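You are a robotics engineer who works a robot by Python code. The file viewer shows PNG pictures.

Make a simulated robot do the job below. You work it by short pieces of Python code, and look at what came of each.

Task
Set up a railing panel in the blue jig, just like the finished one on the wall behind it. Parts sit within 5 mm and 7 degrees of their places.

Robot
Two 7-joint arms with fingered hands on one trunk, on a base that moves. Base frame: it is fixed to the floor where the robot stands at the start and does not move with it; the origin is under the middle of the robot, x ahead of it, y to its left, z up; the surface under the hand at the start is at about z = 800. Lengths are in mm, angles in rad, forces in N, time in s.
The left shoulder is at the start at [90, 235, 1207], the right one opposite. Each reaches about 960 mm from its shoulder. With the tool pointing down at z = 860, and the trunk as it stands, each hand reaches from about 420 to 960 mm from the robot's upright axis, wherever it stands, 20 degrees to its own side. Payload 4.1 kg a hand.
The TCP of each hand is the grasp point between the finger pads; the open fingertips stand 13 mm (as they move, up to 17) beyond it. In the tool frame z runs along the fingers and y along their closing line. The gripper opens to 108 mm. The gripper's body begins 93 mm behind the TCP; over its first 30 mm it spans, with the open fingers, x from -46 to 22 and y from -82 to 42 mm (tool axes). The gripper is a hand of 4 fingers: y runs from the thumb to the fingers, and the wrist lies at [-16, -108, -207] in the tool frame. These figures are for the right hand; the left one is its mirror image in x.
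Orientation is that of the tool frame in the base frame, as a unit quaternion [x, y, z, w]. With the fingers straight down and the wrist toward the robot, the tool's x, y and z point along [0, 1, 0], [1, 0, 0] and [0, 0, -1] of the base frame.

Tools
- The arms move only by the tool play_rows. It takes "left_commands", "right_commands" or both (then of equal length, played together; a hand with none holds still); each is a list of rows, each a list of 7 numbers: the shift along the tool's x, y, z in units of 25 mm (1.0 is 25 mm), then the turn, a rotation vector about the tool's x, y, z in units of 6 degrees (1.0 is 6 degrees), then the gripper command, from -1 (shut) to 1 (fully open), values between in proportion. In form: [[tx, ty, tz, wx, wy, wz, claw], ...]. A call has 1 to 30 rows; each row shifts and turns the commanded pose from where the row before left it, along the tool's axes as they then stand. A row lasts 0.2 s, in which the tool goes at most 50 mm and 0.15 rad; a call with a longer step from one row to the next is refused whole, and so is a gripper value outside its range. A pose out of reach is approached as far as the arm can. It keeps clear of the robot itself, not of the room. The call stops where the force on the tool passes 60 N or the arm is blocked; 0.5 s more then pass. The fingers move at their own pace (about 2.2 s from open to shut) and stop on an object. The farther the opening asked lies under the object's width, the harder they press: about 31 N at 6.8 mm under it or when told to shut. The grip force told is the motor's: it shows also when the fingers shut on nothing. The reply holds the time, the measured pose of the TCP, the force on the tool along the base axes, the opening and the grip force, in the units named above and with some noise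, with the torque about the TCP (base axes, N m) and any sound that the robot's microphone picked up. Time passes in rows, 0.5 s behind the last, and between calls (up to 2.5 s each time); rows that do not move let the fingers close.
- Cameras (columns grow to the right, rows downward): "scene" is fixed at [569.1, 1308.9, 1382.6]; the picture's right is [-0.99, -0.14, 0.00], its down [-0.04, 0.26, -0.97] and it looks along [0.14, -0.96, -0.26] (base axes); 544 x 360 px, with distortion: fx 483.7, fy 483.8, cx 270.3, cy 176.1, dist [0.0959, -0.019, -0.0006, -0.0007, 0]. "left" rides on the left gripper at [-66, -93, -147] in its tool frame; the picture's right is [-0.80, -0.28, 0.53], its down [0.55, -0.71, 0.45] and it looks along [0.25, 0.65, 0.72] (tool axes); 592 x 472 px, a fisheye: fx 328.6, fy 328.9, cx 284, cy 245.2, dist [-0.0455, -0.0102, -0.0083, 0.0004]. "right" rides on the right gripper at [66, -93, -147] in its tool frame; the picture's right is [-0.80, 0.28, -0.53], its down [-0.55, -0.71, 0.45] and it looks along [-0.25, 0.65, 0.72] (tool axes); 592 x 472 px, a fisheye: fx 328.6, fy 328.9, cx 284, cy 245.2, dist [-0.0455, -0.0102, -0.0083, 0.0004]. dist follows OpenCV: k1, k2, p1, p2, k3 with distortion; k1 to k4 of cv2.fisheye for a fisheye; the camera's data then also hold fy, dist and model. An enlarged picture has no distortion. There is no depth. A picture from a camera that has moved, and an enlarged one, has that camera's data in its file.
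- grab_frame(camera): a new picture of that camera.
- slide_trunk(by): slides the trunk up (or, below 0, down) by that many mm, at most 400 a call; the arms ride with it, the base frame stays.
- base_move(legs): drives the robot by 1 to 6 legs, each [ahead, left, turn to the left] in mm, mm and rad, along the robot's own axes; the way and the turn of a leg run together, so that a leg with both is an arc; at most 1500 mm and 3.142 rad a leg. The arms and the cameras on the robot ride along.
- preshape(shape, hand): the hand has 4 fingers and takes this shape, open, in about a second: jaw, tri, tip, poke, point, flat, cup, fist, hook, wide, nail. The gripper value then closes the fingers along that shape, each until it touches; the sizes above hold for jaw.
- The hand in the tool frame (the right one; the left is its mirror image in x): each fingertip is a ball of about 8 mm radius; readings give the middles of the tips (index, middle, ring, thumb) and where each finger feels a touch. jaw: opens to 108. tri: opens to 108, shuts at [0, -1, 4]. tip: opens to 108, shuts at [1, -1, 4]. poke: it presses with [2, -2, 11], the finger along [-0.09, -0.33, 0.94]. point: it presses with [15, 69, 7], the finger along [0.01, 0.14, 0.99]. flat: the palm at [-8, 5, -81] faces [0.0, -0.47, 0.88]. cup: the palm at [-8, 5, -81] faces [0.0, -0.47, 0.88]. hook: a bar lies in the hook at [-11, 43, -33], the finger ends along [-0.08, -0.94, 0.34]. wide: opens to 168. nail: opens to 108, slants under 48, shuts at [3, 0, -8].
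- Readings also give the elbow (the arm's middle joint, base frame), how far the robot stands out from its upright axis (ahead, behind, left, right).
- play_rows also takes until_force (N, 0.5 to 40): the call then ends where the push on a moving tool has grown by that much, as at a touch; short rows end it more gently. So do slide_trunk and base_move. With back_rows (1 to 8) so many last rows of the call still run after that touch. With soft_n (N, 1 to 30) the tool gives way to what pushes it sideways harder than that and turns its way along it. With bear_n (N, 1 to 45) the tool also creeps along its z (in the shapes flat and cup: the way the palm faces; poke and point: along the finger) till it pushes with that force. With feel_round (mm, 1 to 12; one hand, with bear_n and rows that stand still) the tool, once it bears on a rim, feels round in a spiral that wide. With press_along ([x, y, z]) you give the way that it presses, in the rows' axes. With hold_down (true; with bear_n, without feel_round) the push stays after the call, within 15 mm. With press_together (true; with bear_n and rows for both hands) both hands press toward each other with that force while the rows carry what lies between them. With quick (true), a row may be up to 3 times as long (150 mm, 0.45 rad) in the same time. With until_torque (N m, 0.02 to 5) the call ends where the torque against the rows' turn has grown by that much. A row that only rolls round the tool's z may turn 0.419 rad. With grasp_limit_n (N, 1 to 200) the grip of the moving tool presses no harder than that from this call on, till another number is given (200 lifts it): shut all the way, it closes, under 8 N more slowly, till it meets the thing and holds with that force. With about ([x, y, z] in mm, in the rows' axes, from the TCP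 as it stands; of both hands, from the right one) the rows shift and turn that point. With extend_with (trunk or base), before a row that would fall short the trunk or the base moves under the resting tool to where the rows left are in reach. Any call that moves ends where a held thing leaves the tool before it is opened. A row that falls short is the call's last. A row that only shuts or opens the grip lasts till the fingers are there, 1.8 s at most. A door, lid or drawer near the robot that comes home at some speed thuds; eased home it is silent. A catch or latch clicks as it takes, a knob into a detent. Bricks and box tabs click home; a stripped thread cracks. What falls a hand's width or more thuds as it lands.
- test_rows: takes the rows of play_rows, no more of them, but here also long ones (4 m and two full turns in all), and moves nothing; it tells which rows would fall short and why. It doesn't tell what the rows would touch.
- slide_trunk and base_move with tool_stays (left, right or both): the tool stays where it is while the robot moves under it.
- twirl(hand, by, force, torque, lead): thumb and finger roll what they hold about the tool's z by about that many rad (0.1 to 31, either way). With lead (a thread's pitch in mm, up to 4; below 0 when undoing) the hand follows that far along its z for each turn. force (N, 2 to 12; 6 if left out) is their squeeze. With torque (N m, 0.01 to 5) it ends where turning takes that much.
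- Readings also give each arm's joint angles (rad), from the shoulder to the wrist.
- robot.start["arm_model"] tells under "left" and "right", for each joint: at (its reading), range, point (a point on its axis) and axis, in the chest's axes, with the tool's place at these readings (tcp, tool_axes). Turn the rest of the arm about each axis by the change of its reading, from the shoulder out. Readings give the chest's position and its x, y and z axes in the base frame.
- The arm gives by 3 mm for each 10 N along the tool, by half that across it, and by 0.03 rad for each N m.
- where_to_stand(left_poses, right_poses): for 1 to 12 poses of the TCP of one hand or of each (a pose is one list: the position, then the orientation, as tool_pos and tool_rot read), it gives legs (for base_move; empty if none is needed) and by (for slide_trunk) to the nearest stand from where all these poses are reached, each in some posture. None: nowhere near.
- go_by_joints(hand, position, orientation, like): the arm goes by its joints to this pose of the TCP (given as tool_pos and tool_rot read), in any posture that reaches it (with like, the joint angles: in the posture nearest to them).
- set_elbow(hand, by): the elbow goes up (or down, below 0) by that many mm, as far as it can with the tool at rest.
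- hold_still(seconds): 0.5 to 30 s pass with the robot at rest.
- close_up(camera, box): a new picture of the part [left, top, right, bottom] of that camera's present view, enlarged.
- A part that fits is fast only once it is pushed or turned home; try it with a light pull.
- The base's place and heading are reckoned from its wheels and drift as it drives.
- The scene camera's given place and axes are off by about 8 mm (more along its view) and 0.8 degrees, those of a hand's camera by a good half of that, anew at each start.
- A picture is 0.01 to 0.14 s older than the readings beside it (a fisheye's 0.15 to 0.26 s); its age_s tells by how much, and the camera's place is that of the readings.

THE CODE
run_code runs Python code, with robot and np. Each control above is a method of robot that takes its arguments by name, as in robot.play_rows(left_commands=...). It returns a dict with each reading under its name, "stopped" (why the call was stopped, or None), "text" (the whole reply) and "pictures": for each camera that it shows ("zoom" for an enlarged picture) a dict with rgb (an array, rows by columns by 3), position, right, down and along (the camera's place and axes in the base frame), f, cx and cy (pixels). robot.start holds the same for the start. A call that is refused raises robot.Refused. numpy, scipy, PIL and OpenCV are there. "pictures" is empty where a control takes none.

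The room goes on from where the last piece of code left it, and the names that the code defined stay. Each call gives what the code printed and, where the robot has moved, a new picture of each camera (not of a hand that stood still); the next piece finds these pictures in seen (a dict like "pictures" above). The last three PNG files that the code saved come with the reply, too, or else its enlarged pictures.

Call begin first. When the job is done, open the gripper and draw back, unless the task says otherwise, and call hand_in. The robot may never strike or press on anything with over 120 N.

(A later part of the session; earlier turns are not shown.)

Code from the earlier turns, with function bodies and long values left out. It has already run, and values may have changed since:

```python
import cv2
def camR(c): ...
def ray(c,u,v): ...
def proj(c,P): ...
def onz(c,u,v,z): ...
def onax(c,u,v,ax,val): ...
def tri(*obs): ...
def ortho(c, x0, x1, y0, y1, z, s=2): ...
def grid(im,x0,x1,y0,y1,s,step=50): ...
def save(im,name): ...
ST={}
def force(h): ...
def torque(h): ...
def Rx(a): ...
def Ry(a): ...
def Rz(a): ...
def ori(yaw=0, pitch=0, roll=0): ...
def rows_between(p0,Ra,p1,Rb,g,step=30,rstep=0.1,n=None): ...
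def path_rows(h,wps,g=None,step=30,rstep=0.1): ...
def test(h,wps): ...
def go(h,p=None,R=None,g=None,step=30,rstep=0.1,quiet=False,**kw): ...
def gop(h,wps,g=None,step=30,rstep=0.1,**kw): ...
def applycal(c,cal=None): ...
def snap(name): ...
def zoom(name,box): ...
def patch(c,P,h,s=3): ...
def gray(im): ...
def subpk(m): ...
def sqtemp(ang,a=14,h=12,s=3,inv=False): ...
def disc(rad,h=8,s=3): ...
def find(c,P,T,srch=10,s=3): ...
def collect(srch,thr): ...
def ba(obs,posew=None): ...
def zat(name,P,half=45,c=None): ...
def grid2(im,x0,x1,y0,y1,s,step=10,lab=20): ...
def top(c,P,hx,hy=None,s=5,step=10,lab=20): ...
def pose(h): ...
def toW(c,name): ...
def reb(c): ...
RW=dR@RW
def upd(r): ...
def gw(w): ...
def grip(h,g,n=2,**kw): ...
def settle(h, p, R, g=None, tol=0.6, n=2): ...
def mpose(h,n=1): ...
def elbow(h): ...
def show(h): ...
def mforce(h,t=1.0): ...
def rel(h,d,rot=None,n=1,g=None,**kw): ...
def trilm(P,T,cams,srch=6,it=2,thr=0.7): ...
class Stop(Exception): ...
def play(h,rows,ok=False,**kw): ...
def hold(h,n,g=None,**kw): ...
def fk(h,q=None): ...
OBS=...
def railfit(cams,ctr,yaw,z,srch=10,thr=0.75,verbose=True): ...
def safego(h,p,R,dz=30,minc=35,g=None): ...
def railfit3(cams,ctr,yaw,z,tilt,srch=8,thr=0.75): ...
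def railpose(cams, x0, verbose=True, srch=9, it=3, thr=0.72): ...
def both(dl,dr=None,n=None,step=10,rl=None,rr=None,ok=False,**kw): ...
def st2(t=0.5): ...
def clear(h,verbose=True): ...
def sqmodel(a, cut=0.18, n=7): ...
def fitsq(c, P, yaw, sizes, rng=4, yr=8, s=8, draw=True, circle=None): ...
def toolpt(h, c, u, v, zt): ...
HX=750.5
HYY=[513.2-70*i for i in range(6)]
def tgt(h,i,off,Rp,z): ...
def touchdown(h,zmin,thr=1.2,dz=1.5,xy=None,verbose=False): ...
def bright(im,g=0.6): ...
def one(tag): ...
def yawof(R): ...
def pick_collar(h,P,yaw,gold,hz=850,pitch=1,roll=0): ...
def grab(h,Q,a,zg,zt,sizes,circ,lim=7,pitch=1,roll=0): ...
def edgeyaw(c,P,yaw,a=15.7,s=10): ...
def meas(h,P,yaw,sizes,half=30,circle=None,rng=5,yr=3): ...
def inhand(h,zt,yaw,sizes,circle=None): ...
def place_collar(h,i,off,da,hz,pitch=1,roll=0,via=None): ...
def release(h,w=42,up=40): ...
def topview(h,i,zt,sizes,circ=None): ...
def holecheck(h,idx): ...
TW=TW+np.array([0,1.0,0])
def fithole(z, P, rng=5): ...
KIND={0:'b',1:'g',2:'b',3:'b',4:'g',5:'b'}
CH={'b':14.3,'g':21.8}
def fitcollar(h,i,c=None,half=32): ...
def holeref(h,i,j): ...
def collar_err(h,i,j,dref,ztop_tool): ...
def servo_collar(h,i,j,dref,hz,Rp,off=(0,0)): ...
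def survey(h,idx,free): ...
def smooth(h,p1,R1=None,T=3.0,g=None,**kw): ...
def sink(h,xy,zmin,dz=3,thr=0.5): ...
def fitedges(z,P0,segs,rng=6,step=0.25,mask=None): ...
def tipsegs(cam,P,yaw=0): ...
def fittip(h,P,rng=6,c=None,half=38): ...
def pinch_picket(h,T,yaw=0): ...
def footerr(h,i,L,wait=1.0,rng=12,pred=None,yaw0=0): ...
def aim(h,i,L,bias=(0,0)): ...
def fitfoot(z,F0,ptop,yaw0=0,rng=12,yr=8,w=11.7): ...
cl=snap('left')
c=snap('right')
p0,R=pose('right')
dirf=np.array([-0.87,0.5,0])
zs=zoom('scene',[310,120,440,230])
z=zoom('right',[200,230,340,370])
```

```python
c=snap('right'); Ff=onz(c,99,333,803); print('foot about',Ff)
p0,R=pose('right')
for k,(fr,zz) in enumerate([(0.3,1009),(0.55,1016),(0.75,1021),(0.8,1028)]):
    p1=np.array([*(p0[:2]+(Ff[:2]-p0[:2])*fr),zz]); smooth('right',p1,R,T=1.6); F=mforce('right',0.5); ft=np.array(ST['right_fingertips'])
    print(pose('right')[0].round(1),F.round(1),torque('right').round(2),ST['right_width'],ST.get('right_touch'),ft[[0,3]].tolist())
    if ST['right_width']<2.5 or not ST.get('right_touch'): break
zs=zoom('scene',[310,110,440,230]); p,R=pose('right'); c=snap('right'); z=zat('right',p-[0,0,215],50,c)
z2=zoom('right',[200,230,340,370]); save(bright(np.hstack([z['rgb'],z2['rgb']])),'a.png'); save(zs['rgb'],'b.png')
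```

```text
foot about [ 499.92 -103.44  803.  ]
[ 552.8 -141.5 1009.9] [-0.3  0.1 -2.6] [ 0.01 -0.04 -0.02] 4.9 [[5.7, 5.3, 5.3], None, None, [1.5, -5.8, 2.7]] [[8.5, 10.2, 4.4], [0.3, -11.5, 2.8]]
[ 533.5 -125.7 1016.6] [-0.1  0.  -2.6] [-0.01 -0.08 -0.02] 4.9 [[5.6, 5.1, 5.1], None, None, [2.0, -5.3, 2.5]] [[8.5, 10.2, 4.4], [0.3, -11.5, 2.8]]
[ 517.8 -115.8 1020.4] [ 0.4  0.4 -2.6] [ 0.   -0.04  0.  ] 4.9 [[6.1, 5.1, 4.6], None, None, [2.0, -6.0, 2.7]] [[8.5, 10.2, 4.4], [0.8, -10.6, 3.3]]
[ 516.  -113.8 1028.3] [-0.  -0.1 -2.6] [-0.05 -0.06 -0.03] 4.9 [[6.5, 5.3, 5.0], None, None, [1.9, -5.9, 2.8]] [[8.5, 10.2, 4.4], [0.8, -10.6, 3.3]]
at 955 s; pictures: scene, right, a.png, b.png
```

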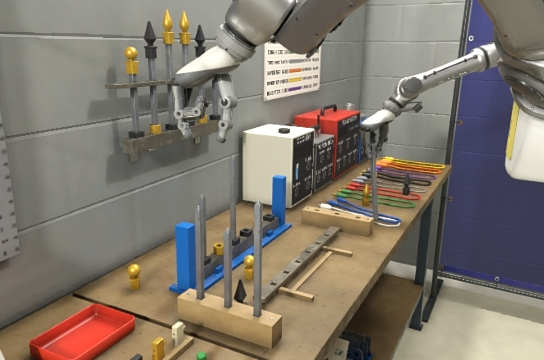

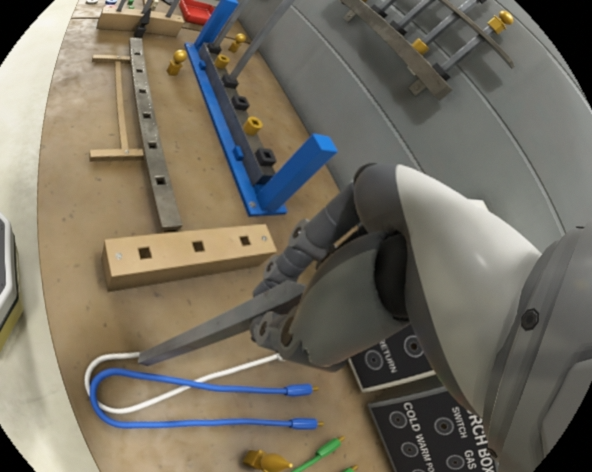

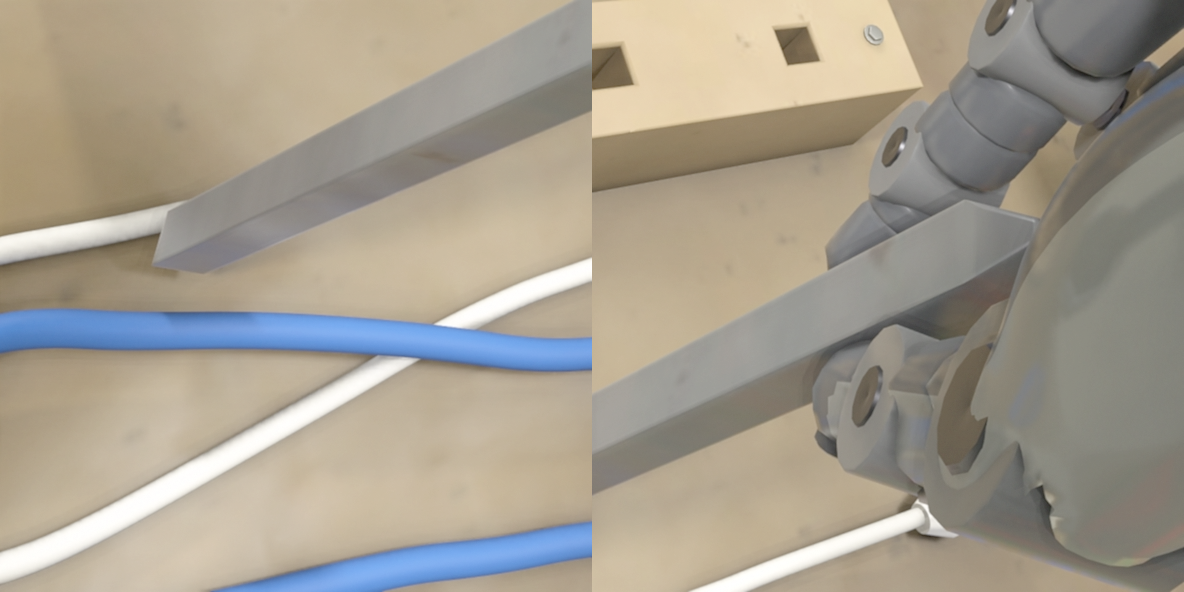

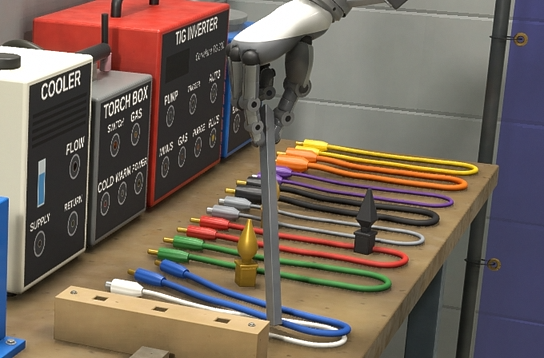

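```python
def hang(h,L,yaw0,rng=30,wait=1.0,half=42):
    upd(robot.hold_still(seconds=wait)); p,R=pose(h); c=snap(h); F0=p-[0,0,L]; z=zat(h,F0,half,c)
    Fp,a,sc,im=fitfoot(z,F0,p,yaw0=yaw0,rng=rng,yr=8); print('  hang',(Fp-F0)[:2].round(1),'yaw',round(a,1),'hand',round(yawof(R),1),'sc',round(sc,2),ST.get(h+'_touch')); return (Fp-F0)[:2],a,im
hg,a,im=hang('right',216,62)
print(touchdown('right',1005,thr=1.0,dz=2,verbose=True)); LP=pose('right')[0][2]-799.7; print(LP)
hg2,a,im2=hang('right',LP,a)
save(np.hstack([im,im2]),'a.png')
```

```text
hang [-30.6  15.6] yaw 63.5 hand 44.3 sc 0.49 [[6.5, 4.6, 5.5], None, None, [2.2, -5.8, 2.3]]
   [ 515.6 -113.1 1025.7] [-0.1 -0.6 -0.4]
   [ 515.9 -114.4 1024.6] [-0.2 -0.4 -0.1]
   [ 515.7 -112.2 1022.8] [ 0.   0.1 -0.7]
   [ 515.6 -113.1 1020.2] [ 0.2 -0.2 -0.1]
   [ 515.4 -113.5 1018.6] [ 0.9 -0.7  3.7]
True
218.89999999999998
  hang [-29.4  19.5] yaw 58.0 hand 44.3 sc 0.3 [[1.9, 5.2, 4.9], None, None, [-0.1, -7.1, 3.8]]
at 965 s; pictures: scene, right, a.png
```

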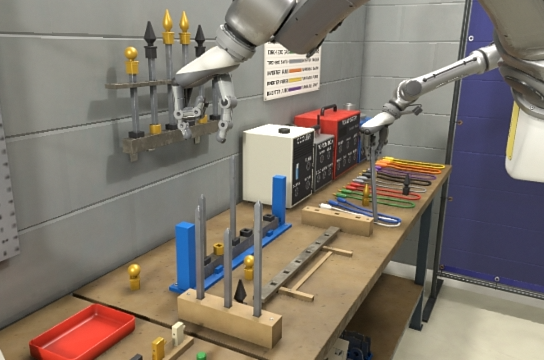

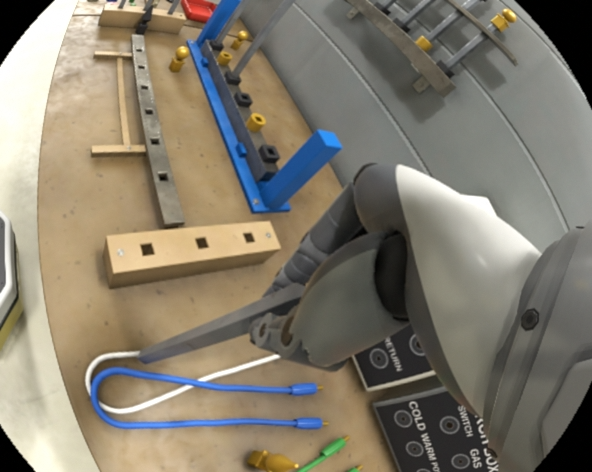

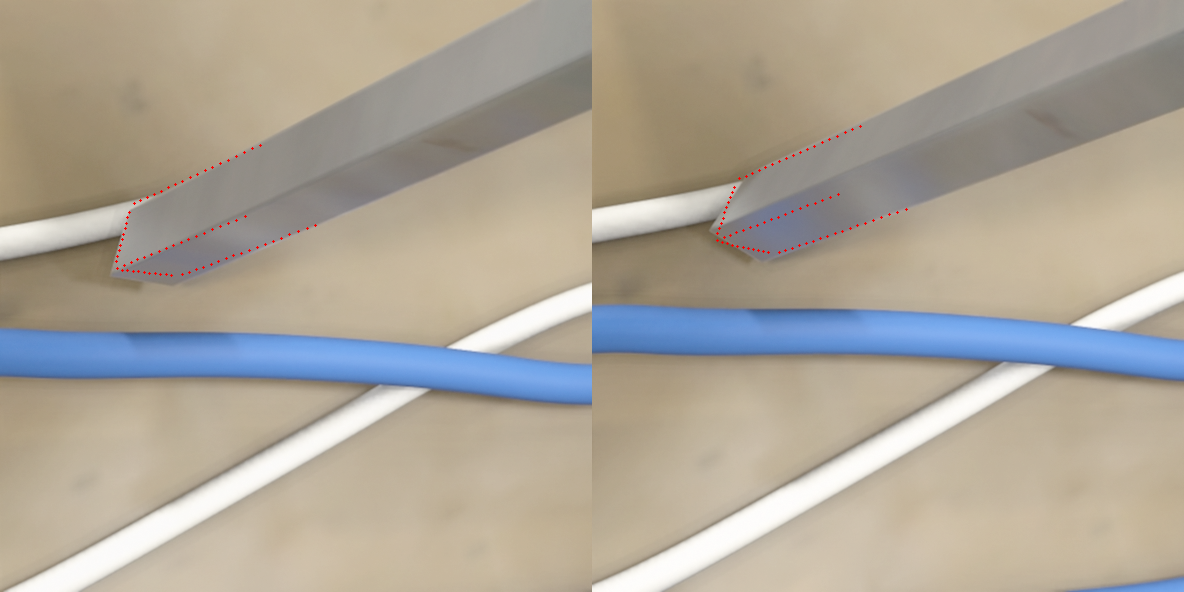

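```python
p,R=pose('right')
smooth('right',p+[-31,20,3],R,T=2.4); print(mforce('right',0.5).round(1),ST.get('right_touch'))
smooth('right',pose('right')[0]+[-5,3.2,0],R,T=1); print(mforce('right',0.5).round(1),ST.get('right_touch'))
LP=221
rel('right',[0,0,10],n=4); print(mforce('right',1).round(1))
hg,a,im=hang('right',LP,45,rng=20,half=30)
p,R=pose('right'); c=snap('right'); z2=zoom('right',[200,230,340,370])
save(np.hstack([im,bright(z2['rgb'])]),'a.png')
```

```text
[ 0.1 -0.  -3.2] [[3.0, 6.4, 4.5], None, None, [1.3, -6.6, 2.8]]
[-0.   0.1 -2.6] [[3.4, 3.6, 5.8], None, None, [2.1, -7.6, 2.9]]
[-0.3 -0.2 -2.4]
  hang [-6.1 -2.2] yaw 45.0 hand 44.1 sc 0.35 [[2.2, 4.3, 4.2], None, None, [0.7, -5.7, 3.5]]
at 973 s; pictures: scene, right, a.png
```

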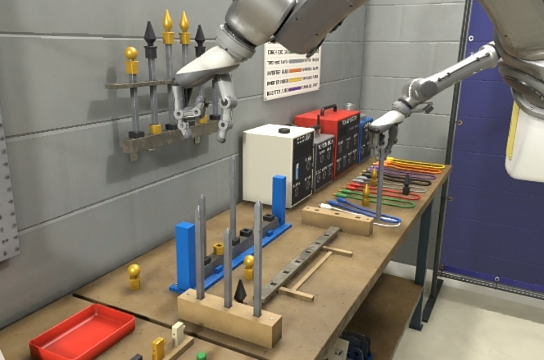

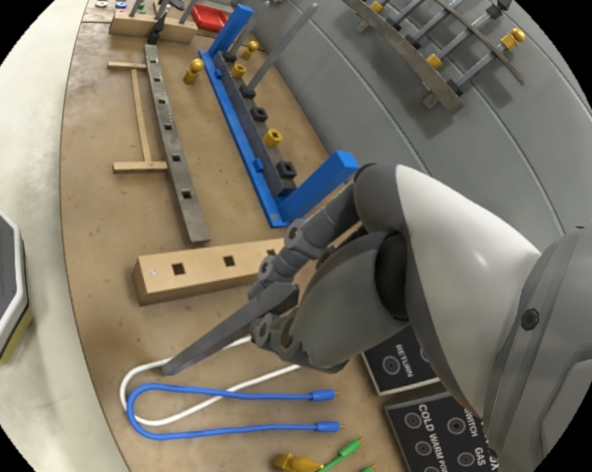

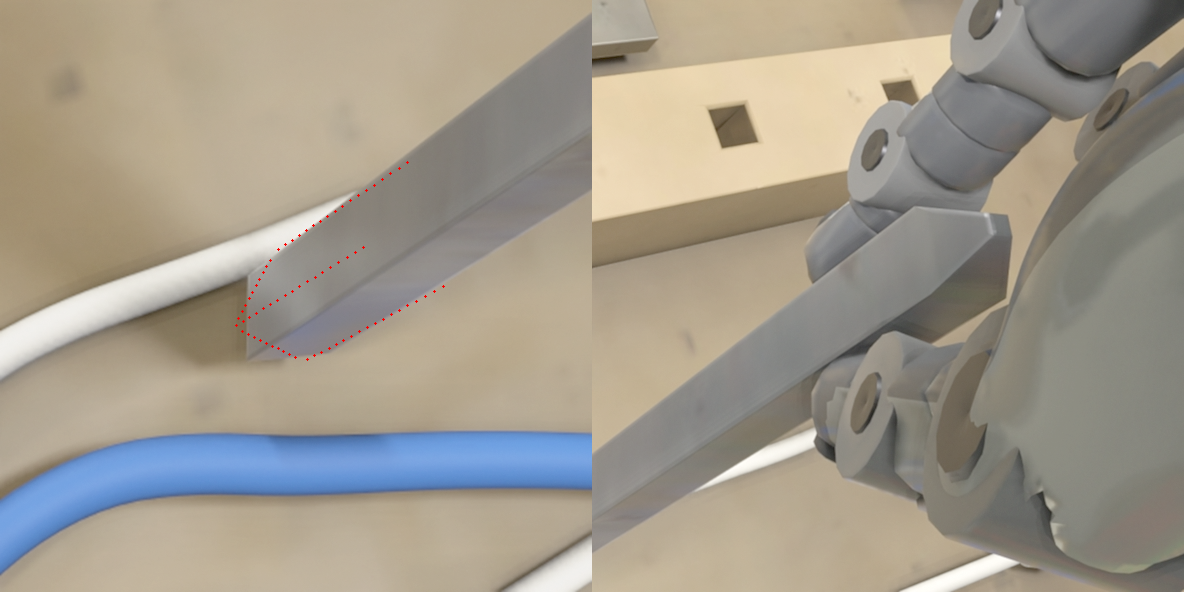

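```python
ims=[]
for k in range(3):
    upd(robot.hold_still(seconds=0.5)); print(ST['right_width'],ST['right_finger_force'],np.array(ST['right_fingertips'])[[0,3]].tolist(),ST.get('right_touch'))
    hg,a,im=hang('right',LP,64,rng=15,half=30,wait=0.5); z2=zoom('right',[220,250,330,360]); ims.append(np.vstack([cv2.resize(im,(450,450)),cv2.resize(bright(z2['rgb']),(450,450))]))
save(np.hstack(ims),'a.png')
```

```text
5.5 15.1 [[3.8, 9.2, 5.0], [0.4, -12.8, 2.6]] [[3.3, 4.2, 5.1], None, None, [1.6, -7.1, 2.9]]
  hang [ 12.7 -11.6] yaw 53.0 hand 44.1 sc 0.41 [[4.2, 3.7, 5.2], None, None, [1.5, -8.9, 3.1]]
4.6 14.8 [[4.2, 11.2, 5.9], [1.4, -11.1, 2.3]] [[2.9, 5.8, 5.5], None, None, [1.2, -5.1, 3.1]]
  hang [-5.1  3.2] yaw 53.8 hand 44.1 sc 0.63 [[4.3, 5.1, 5.5], None, None, [0.8, -7.2, 3.2]]
5.2 14.9 [[6.2, 9.0, 5.1], [0.2, -12.5, 2.7]] [[5.5, 3.7, 5.0], None, None, [2.0, -7.7, 3.0]]
  hang [-9.4 12.6] yaw 70.5 hand 44.4 sc 0.25 [[5.9, 4.8, 4.7], None, None, [2.7, -7.2, 2.9]]
at 976 s; pictures: scene, a.png
```

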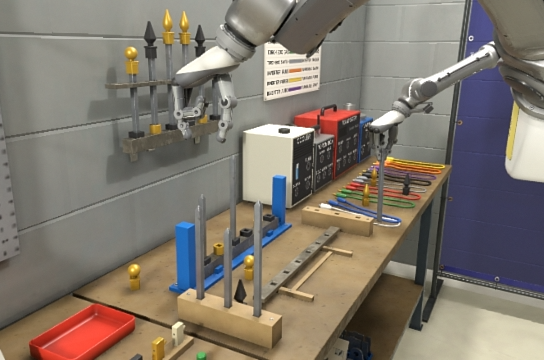

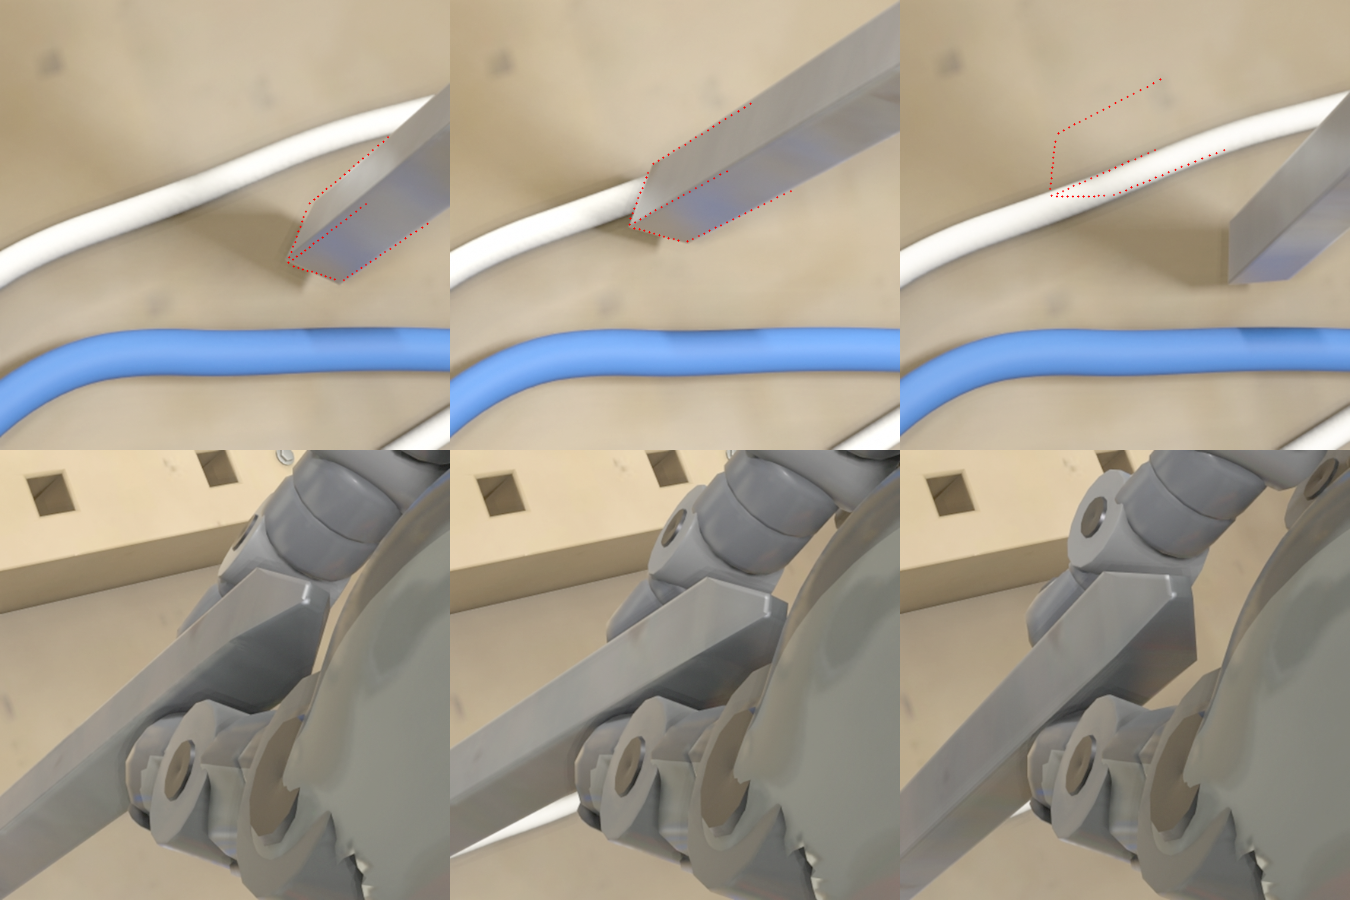

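```python
import inspect
r=robot.hold_still(seconds=1.0)
print(r['text'])
```

```text
time_s: 977.4
left_tool_pos: [783.4, 519.0, 1231.1]
left_tool_rot: [0.763, 0.647, 0.001, -0.002]
left_wrist_force: [0.8, 0.2, 0.0]
left_mean force: [0.11, -0.34, 0.03]
left_ft_torque: [0.02, -0.04, -0.01]
left_width: 48.8
left_finger_force: 0.1
left_shape: tip
left_fingertips: [[-0.2, 30.2, 4.0], [8.5, -4.0, -51.5], [26.9, -8.3, -60.0], [3.7, -32.0, 2.6]]
left_joint angles: [2.053, 1.726, -2.126, 2.241, 1.154, -0.946, 1.232]
left_elbow: [450.9, 809.2, 1496.6]
right_tool_pos: [422.4, -252.2, 1030.6]
right_tool_rot: [0.537, 0.843, 0.009, 0.012]
right_wrist_force: [-1.6, 0.4, -2.4]
right_mean force: [-0.02, -0.08, -2.93]
right_ft_torque: [0.01, -0.01, 0.02]
right_width: 4.4
right_finger_force: 15.5
right_shape: tip
right_fingertips: [[1.2, 9.4, 4.2], [-8.6, -2.3, -63.3], [-27.1, -5.7, -71.4], [0.0, -12.5, 3.1]]
right_touch: [[1.4, 5.4, 5.1], -, -, [0.1, -7.1, 3.0]]
right_joint angles: [0.586, 1.738, -0.998, 2.161, 1.677, -0.445, -0.284]
right_elbow: [14.7, -303.4, 1397.4]
trunk travel left (down, up): [-839.0, 101.0]
robot x, y, heading: [95.5, 317.0, -0.348]
stands out: [637.0, 289.0, 664.0, 692.0]
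chest position: [98.7, 318.1, 1332.8]
chest axes: [[0.9405, -0.3398, -0.003], [0.3398, 0.9405, 0.0005], [0.0027, -0.0015, 1.0]]
at 977 s; pictures: scene
```

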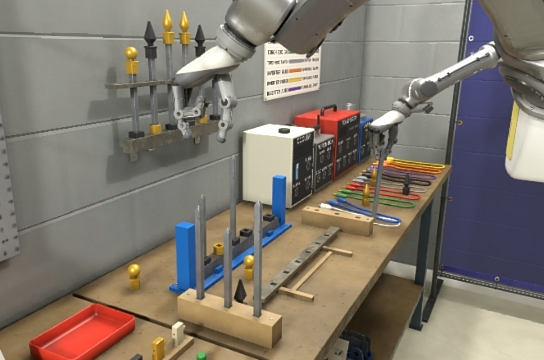

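```python
print(pose('right'), yawof(pose('right')[1]) if True else 0)
print(TW, RW)
import dis
for k in range(3):
    r=robot.grab_frame(camera='right')
from PIL import Image
Image.fromarray(r['pictures']['right']['rgb']).save('a.png')
print(OBS)
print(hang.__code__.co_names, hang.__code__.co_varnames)
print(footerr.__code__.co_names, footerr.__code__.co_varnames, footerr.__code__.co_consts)
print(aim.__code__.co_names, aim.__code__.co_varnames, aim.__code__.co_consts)
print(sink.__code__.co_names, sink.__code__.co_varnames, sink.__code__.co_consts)
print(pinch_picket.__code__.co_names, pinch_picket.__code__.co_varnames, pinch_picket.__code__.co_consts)
```

```text
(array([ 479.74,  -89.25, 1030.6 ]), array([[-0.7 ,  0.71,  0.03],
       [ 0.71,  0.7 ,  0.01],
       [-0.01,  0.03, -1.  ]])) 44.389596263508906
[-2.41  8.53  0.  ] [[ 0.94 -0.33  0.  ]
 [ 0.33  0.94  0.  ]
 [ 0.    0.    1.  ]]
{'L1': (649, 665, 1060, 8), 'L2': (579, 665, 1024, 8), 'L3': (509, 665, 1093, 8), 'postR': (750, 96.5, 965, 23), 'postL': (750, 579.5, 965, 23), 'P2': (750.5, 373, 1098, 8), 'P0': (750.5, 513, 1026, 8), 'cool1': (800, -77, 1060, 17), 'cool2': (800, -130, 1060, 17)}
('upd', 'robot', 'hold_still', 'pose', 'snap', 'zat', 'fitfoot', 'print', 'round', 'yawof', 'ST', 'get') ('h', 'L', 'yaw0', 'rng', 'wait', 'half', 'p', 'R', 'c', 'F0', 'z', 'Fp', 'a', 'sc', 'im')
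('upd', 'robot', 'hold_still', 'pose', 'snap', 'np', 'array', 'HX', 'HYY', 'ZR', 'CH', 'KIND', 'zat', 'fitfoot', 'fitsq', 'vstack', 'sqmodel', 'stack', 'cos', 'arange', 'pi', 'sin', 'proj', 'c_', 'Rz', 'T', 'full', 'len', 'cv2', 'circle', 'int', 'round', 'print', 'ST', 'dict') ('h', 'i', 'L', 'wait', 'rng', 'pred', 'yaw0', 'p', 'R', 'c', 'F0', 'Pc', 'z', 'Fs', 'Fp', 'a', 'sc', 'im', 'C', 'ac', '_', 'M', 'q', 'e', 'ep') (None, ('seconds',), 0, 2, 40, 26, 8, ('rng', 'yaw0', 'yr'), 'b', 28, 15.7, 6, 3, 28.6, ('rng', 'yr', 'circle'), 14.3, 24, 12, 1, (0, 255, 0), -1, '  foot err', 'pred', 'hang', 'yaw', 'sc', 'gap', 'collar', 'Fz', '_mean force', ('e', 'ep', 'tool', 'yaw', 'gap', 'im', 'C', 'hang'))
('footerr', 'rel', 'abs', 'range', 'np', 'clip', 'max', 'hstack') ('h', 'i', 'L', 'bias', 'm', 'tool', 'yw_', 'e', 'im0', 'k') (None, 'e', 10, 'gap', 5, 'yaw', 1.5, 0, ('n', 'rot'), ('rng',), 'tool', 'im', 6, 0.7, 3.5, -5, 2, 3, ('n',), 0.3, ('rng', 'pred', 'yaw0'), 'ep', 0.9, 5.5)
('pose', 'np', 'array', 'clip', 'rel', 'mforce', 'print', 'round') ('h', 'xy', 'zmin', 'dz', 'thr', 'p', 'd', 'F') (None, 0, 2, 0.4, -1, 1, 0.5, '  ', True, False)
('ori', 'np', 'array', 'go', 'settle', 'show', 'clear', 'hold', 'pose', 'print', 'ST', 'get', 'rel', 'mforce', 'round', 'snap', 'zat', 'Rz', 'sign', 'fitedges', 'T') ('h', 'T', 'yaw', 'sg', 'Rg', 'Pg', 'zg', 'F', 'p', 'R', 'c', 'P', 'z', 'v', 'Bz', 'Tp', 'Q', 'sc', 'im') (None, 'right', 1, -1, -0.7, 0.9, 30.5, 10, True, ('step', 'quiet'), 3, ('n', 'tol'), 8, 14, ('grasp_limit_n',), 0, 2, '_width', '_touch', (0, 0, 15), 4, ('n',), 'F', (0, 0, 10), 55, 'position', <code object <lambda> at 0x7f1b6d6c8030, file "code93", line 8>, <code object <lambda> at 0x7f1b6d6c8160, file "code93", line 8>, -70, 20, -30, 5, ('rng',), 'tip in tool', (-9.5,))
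at 977 s; pictures: a.png
```

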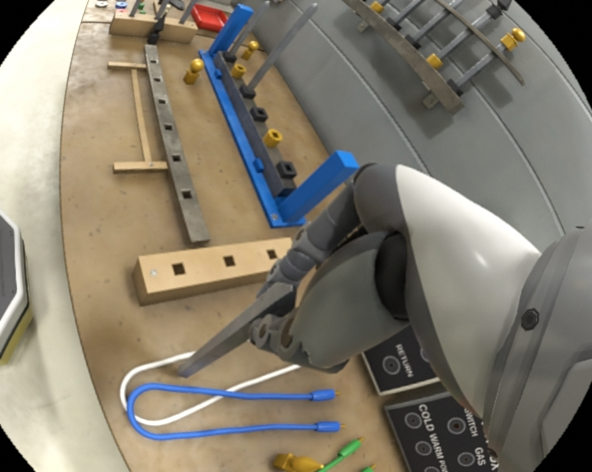

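```python
print(LP)
ims=[]
for k in range(4):
    out=hang('right',LP,55,rng=30,wait=0.5)
    print(type(out), [type(o) for o in out] if isinstance(out,tuple) else None)
    print(ST.get('right_fingertips'), ST.get('right_width'))
    ims.append([o for o in out if isinstance(o,np.ndarray) and o.ndim==3][0])
save('a.png',np.hstack(ims)) if False else Image.fromarray(np.hstack(ims)).save('a.png')
```

```text
221
  hang [ 4.3 -4.6] yaw 51.8 hand 44.4 sc 0.59 [[2.0, 4.9, 4.7], None, None, [-0.6, -6.6, 3.2]]
<class 'tuple'> [<class 'numpy.ndarray'>, <class 'numpy.float64'>, <class 'numpy.ndarray'>]
[[2.0, 9.2, 4.8], [-8.6, -2.3, -63.3], [-27.1, -5.7, -71.4], [0.0, -12.5, 3.1]] 5.2
  hang [2. 0.] yaw 59.0 hand 44.4 sc 0.62 [[1.0, 5.4, 5.6], None, None, [0.3, -6.8, 3.0]]
<class 'tuple'> [<class 'numpy.ndarray'>, <class 'numpy.float64'>, <class 'numpy.ndarray'>]
[[0.8, 9.3, 4.5], [-8.6, -2.3, -63.3], [-27.1, -5.7, -71.4], [0.0, -12.5, 3.1]] 4.9
  hang [-3.8  0.9] yaw 57.5 hand 44.4 sc 0.63 [[7.4, 4.0, 4.3], None, None, [2.8, -7.3, 2.8]]
<class 'tuple'> [<class 'numpy.ndarray'>, <class 'numpy.float64'>, <class 'numpy.ndarray'>]
[[10.2, 7.9, 5.4], [-8.6, -2.3, -63.3], [-27.1, -5.7, -71.4], [-0.6, -11.9, 2.8]] 5.3
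  hang [ 10.7 -20.1] yaw 49.2 hand 44.3 sc 0.57 [[2.4, 5.1, 4.9], None, None, [1.1, -7.2, 2.5]]
<class 'tuple'> [<class 'numpy.ndarray'>, <class 'numpy.float64'>, <class 'numpy.ndarray'>]
[[1.6, 8.5, 4.3], [-8.6, -2.3, -63.3], [-27.1, -5.7, -71.4], [0.5, -13.8, 3.5]] 4.0
at 979 s; pictures: scene
```

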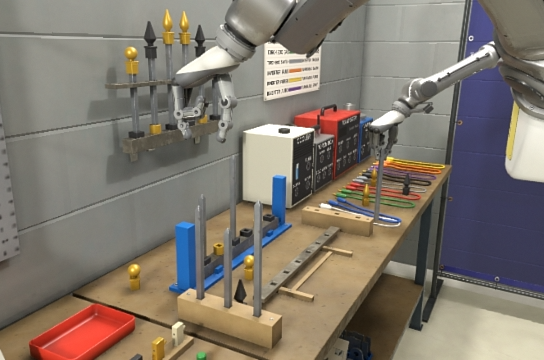

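View a.png

```text
The path a.png is not an absolute path, it should start with `/`. Maybe you meant /a.png?
```

```python
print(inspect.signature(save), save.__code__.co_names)
import os; print(os.getcwd(), [i.shape for i in ims])
Image.fromarray(np.hstack(ims)).save('b.png')
```

```text
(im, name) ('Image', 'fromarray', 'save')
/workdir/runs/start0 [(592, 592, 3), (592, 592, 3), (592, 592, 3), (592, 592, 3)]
at 979 s; pictures: none, as the robot has not moved
```

View /workdir/runs/start0/b.png

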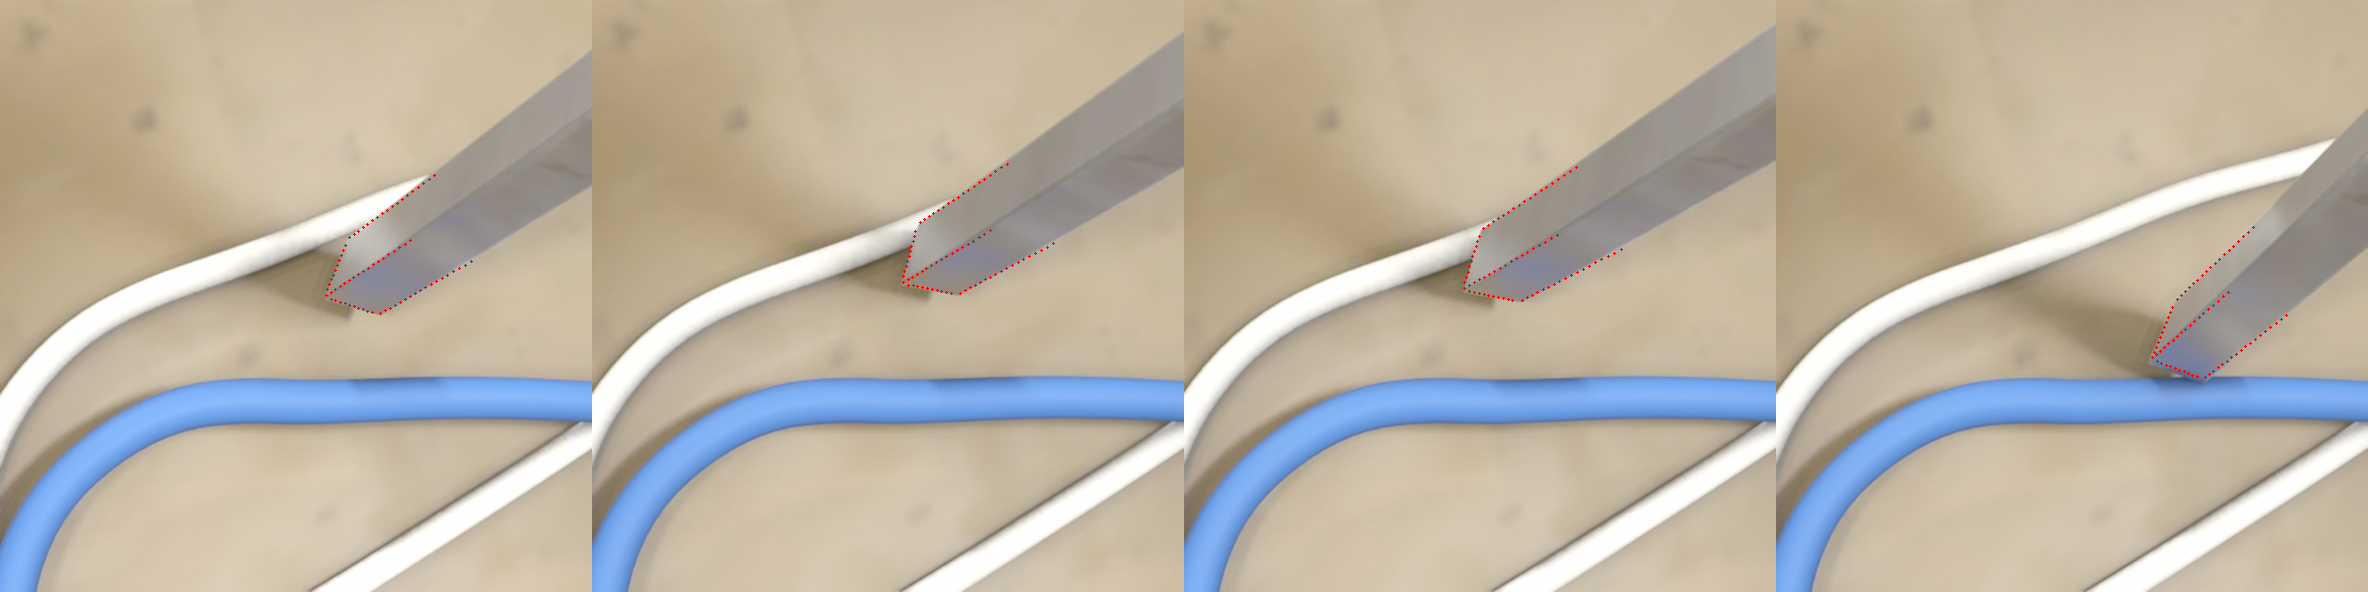

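```python
h='right'
def watch(h,n=6,dt=0.5):
    for k in range(n):
        upd(robot.hold_still(seconds=dt))
        print('   ',ST[h+'_fingertips'][0],ST[h+'_fingertips'][3],'w',ST[h+'_width'],'f',ST[h+'_finger_force'],'F',ST.get(h+'_mean force'),ST.get(h+'_touch')[0],ST.get(h+'_touch')[3])
for k in range(4):
    rel(h,[0,0,-3],n=1)
    F=mforce(h,0.5)
    print(pose(h)[0],F)
    if F[2]>-1.8: break
watch(h)
out=hang(h,pose(h)[0][2]-800,50,rng=30,wait=0.5)
save(out[2],'a.png')
```

```text
[ 479.92  -90.67 1027.6 ] [-0.   -0.18 -3.08]
[ 480.66  -89.77 1024.7 ] [-0.34 -0.1  -2.85]
[ 479.66  -90.23 1021.5 ] [ 0.04  0.18 -2.66]
[ 479.47  -89.98 1019.6 ] [ 0.24 -0.07 -0.98]
    [4.9, 9.0, 5.2] [0.5, -13.8, 3.5] w 4.1 f 14.9 F [0.0, -0.08, -0.76] [4.3, 4.3, 4.4] [0.9, -6.8, 2.6]
    [4.9, 9.0, 5.2] [0.5, -13.8, 3.5] w 4.1 f 14.7 F [0.23, 0.11, -0.39] [4.6, 4.3, 4.0] [1.3, -6.5, 3.1]
    [4.9, 9.0, 5.2] [0.5, -13.8, 3.5] w 4.1 f 15.1 F [0.18, 0.35, -0.63] [4.2, 4.1, 5.8] [0.6, -7.2, 3.4]
    [4.9, 9.0, 5.2] [0.5, -13.8, 3.5] w 4.1 f 15.2 F [0.22, -0.09, -0.55] [3.1, 3.7, 4.7] [1.1, -7.1, 3.3]
    [4.9, 9.0, 5.2] [0.5, -13.8, 3.5] w 4.1 f 15.1 F [-0.29, 0.11, -0.48] [3.8, 3.9, 5.0] [1.5, -7.4, 2.7]
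    [4.9, 9.0, 5.2] [0.5, -13.8, 3.5] w 4.6 f 15.1 F [-0.04, 0.11, -0.8] [3.9, 3.4, 4.5] [2.1, -6.7, 3.2]
  hang [ 2.2 -7.1] yaw 57.2 hand 44.3 sc 0.44 [[4.8, 4.3, 5.1], None, None, [0.9, -6.6, 2.6]]
at 988 s; pictures: scene, right, a.png
```

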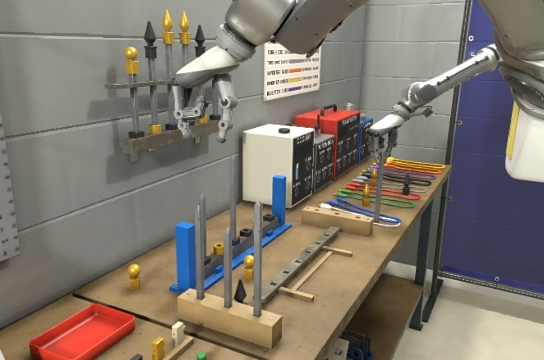

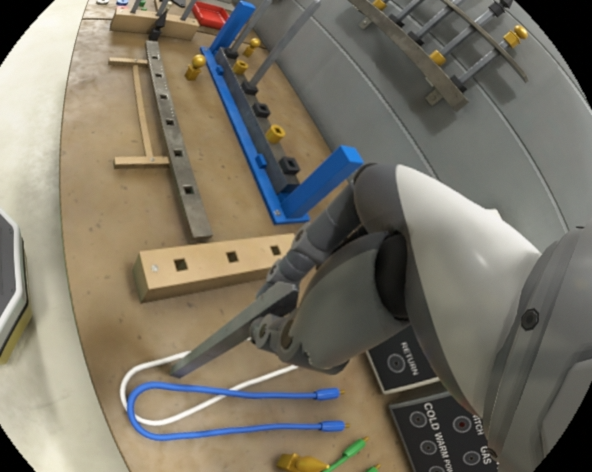

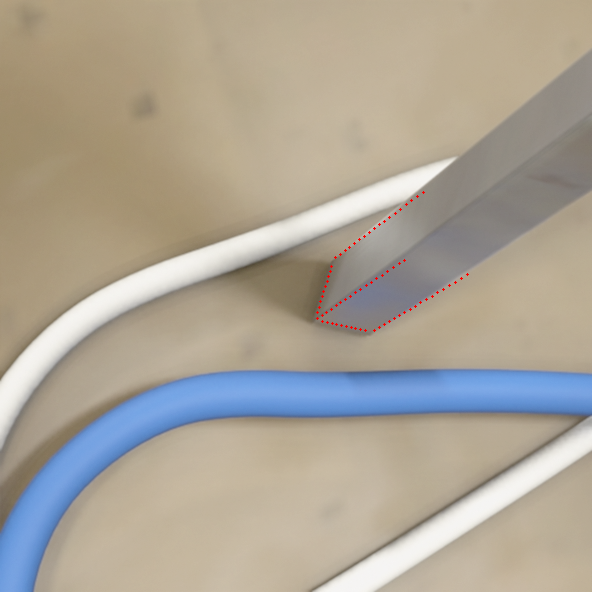

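```python
hold(h,4,-1,grasp_limit_n=10)
watch(h,3)
rel(h,[1.5,-5,0],n=4)
watch(h,2)
out=hang(h,pose(h)[0][2]-800,50,rng=30,wait=0.5)
rel(h,[0,0,6],n=4)
watch(h,8)
out=hang(h,LP-1,50,rng=30,wait=0.5)
save(out[2],'a.png')
```

```text
[0.6, 8.8, 5.6] [-0.2, -13.6, 3.1] w 4.0 f 10.2 F [-0.07, -0.02, -0.84] [1.2, 4.0, 4.9] [0.2, -7.1, 4.4]
    [0.6, 8.8, 5.6] [0.4, -13.3, 4.1] w 3.7 f 10.0 F [-0.06, 0.39, -0.23] [0.9, 4.9, 5.3] [0.9, -7.7, 3.7]
    [0.6, 8.8, 5.6] [-0.3, -13.0, 3.8] w 3.8 f 9.7 F [-0.1, -0.27, 0.11] [1.1, 4.1, 5.1] [0.2, -8.5, 4.2]
    [0.6, 8.8, 5.6] [0.1, -13.8, 4.1] w 3.7 f 10.3 F [-0.4, 0.19, -0.16] [1.0, 3.7, 5.2] [0.5, -7.8, 3.8]
    [0.6, 8.8, 5.6] [0.1, -13.8, 4.1] w 3.6 f 10.7 F [-0.01, 0.04, -0.23] [1.3, 3.7, 4.7] [0.2, -8.5, 4.4]
  hang [ 2.6 -0.6] yaw 45.2 hand 44.4 sc 0.44 [[1.8, 4.7, 4.8], None, None, [-0.5, -7.5, 4.1]]
    [0.6, 8.8, 5.6] [-0.3, -14.4, 2.6] w 3.7 f 10.2 F [-0.39, 0.16, -2.57] [1.3, 3.2, 4.9] [-1.0, -8.0, 4.1]
    [0.6, 8.8, 5.6] [-0.3, -14.4, 2.6] w 4.3 f 10.1 F [0.36, 0.21, -2.94] [0.8, 5.0, 5.1] [-0.3, -7.6, 2.8]
    [0.6, 8.8, 5.6] [0.0, -13.5, 4.5] w 3.7 f 9.5 F [-0.21, -0.54, -2.85] [1.5, 3.7, 5.4] [0.0, -7.9, 3.8]
    [0.6, 8.8, 5.6] [0.0, -13.5, 4.5] w 2.8 f 9.9 F [-0.12, 0.14, -2.37] [1.2, 3.4, 5.3] [0.4, -7.2, 3.9]
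    [0.6, 8.8, 5.6] [0.1, -13.7, 3.7] w 3.9 f 10.1 F [0.06, -0.04, -2.66] [0.8, 3.3, 5.0] [0.3, -7.7, 4.7]
    [0.6, 8.8, 5.6] [0.1, -13.7, 3.7] w 3.8 f 10.1 F [0.23, -0.12, -2.55] [0.8, 3.6, 5.5] [-0.2, -7.7, 3.1]
    [0.6, 8.8, 5.6] [0.0, -13.2, 4.2] w 3.4 f 10.3 F [0.08, 0.36, -2.48] [0.6, 4.2, 4.7] [-0.7, -7.1, 4.2]
    [0.6, 8.8, 5.6] [0.2, -13.6, 3.4] w 2.9 f 10.0 F [-0.18, -0.01, -2.92] [0.2, 4.4, 4.7] [0.2, -8.2, 3.7]
  hang [ 6.  -6.7] yaw 43.5 hand 44.3 sc 0.53 [[0.9, 4.2, 4.7], None, None, [-0.5, -7.4, 2.8]]
at 999 s; pictures: scene, right, a.png
```

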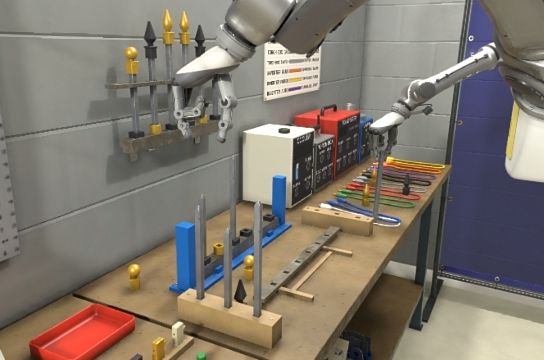

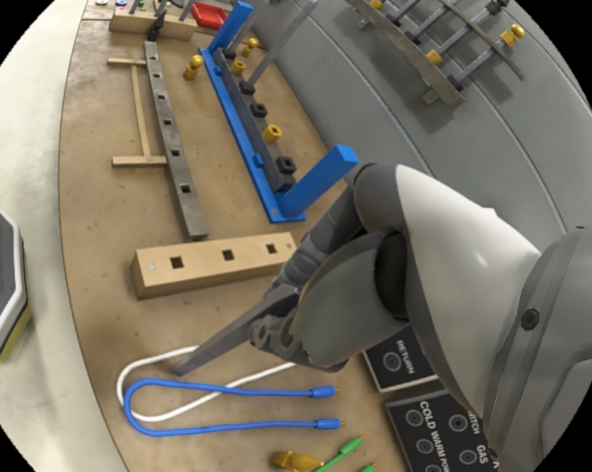

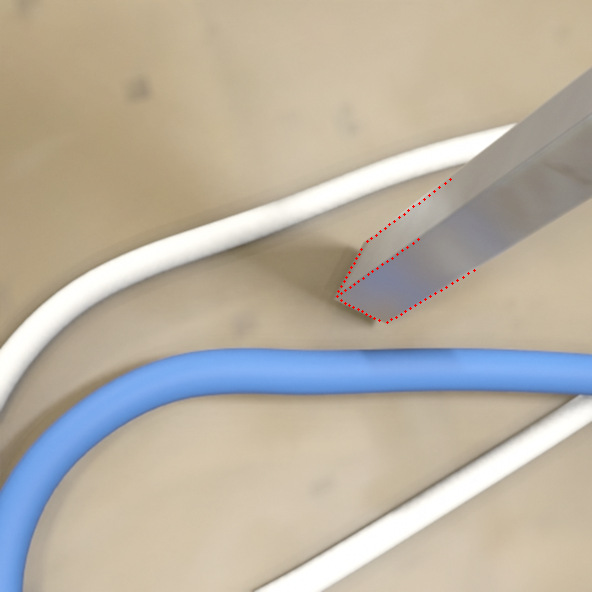

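```python
for k in range(5):
    out=hang(h,LP-1,44,rng=25,wait=0.7)
p,R=pose(h); print(p)
z=zat('t',p+np.array([0,0,10]),45,c='right') if False else None
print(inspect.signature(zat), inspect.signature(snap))
```

```text
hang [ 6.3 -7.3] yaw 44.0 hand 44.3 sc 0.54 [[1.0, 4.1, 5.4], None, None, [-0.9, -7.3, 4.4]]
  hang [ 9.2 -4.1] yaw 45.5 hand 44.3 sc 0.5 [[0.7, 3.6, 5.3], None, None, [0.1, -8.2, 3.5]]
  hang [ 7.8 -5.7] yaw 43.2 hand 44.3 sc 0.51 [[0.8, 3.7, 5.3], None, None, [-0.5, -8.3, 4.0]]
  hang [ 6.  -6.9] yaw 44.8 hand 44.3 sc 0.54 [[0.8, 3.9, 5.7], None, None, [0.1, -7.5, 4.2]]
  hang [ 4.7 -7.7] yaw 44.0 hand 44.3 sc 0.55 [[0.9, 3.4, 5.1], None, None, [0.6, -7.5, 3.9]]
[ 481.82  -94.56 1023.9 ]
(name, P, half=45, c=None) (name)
at 1003 s; pictures: scene, 1517_zoom.png, 1520_zoom.png, 1523_zoom.png
```

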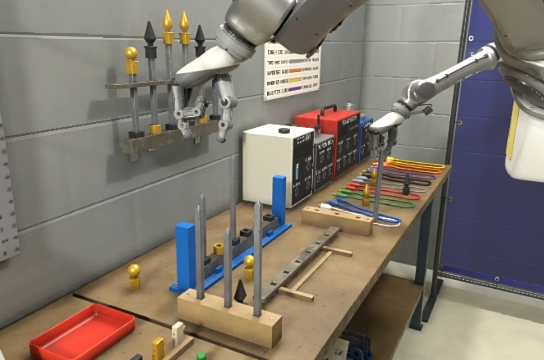

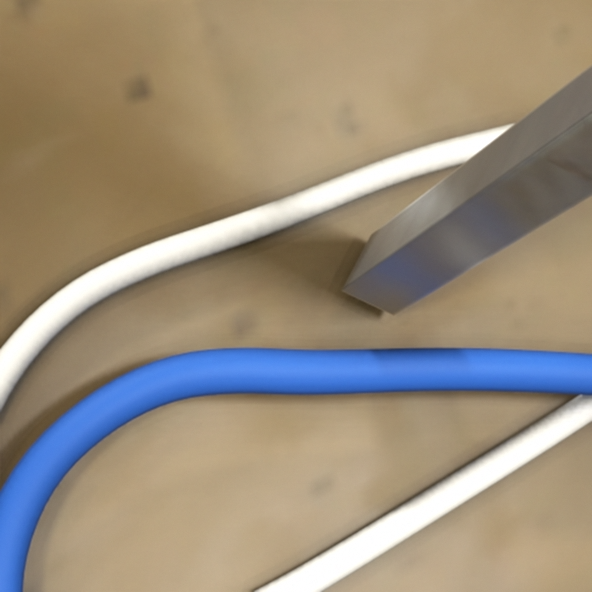

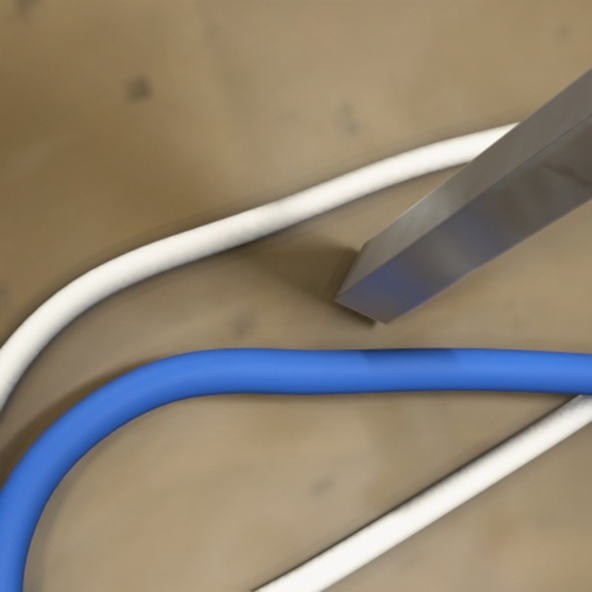

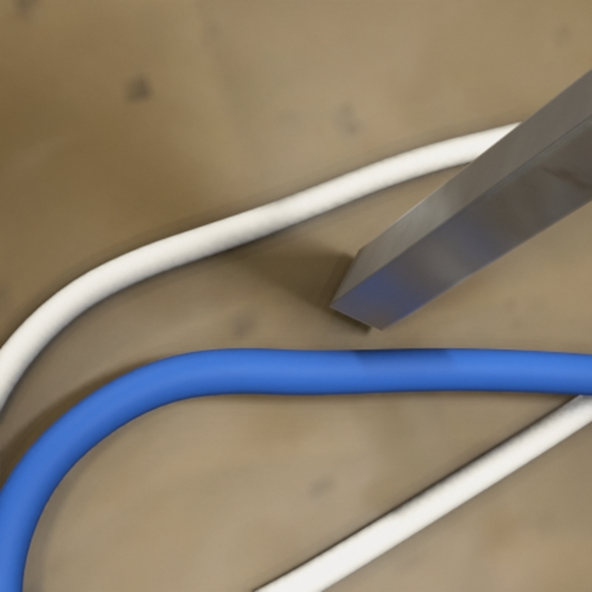

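```python
print(CH,KIND,HX,HYY)
LP=220
p,R=pose(h)
print(test(h,[(p+np.array([0,0,100]),R),(np.array([740,233,1120]),ori(0,0,0)),(np.array([750,233,1028]),ori(0,0,0))]))
smooth(h,p+np.array([0,0,100]),None,T=3.0)
watch(h,1)
smooth(h,np.array([620,130,1124]),ori(0,0,0),T=6.0)
watch(h,2)
out=hang(h,LP,0,rng=25,wait=0.7)
save(out[2],'a.png')
```

```text
{'b': 14.3, 'g': 21.8} {0: 'b', 1: 'g', 2: 'b', 3: 'b', 4: 'g', 5: 'b'} 750.5 [513.2, 443.20000000000005, 373.20000000000005, 303.20000000000005, 233.20000000000005, 163.20000000000005]
every row is in reach
right fingertips at the last pose, as now bent (base frame): [[791.0, -38.0, 1024.0], [778.0, -44.0, 1093.0], [769.0, -60.0, 1100.0], [769.0, -32.0, 1025.0]]
    [0.6, 8.8, 5.6] [-0.7, -14.0, 4.7] w 3.3 f 10.0 F [0.34, 0.02, -2.83] [1.4, 3.3, 5.0] [0.7, -8.1, 4.3]
    [0.6, 8.8, 5.6] [-0.2, -14.0, 4.3] w 3.3 f 9.7 F [-0.23, -0.16, -2.34] [1.2, 3.5, 5.4] [0.1, -8.1, 3.9]
    [0.6, 8.8, 5.6] [0.1, -14.7, 3.3] w 4.3 f 10.4 F [-0.17, -0.17, -2.77] [1.7, 4.0, 5.0] [-0.4, -8.3, 3.7]
  hang [-5.5 -4.4] yaw 2.2 hand 0.6 sc 0.75 [[1.2, 3.8, 4.9], None, None, [-0.1, -7.3, 3.7]]
at 1016 s; pictures: scene, right, a.png
```

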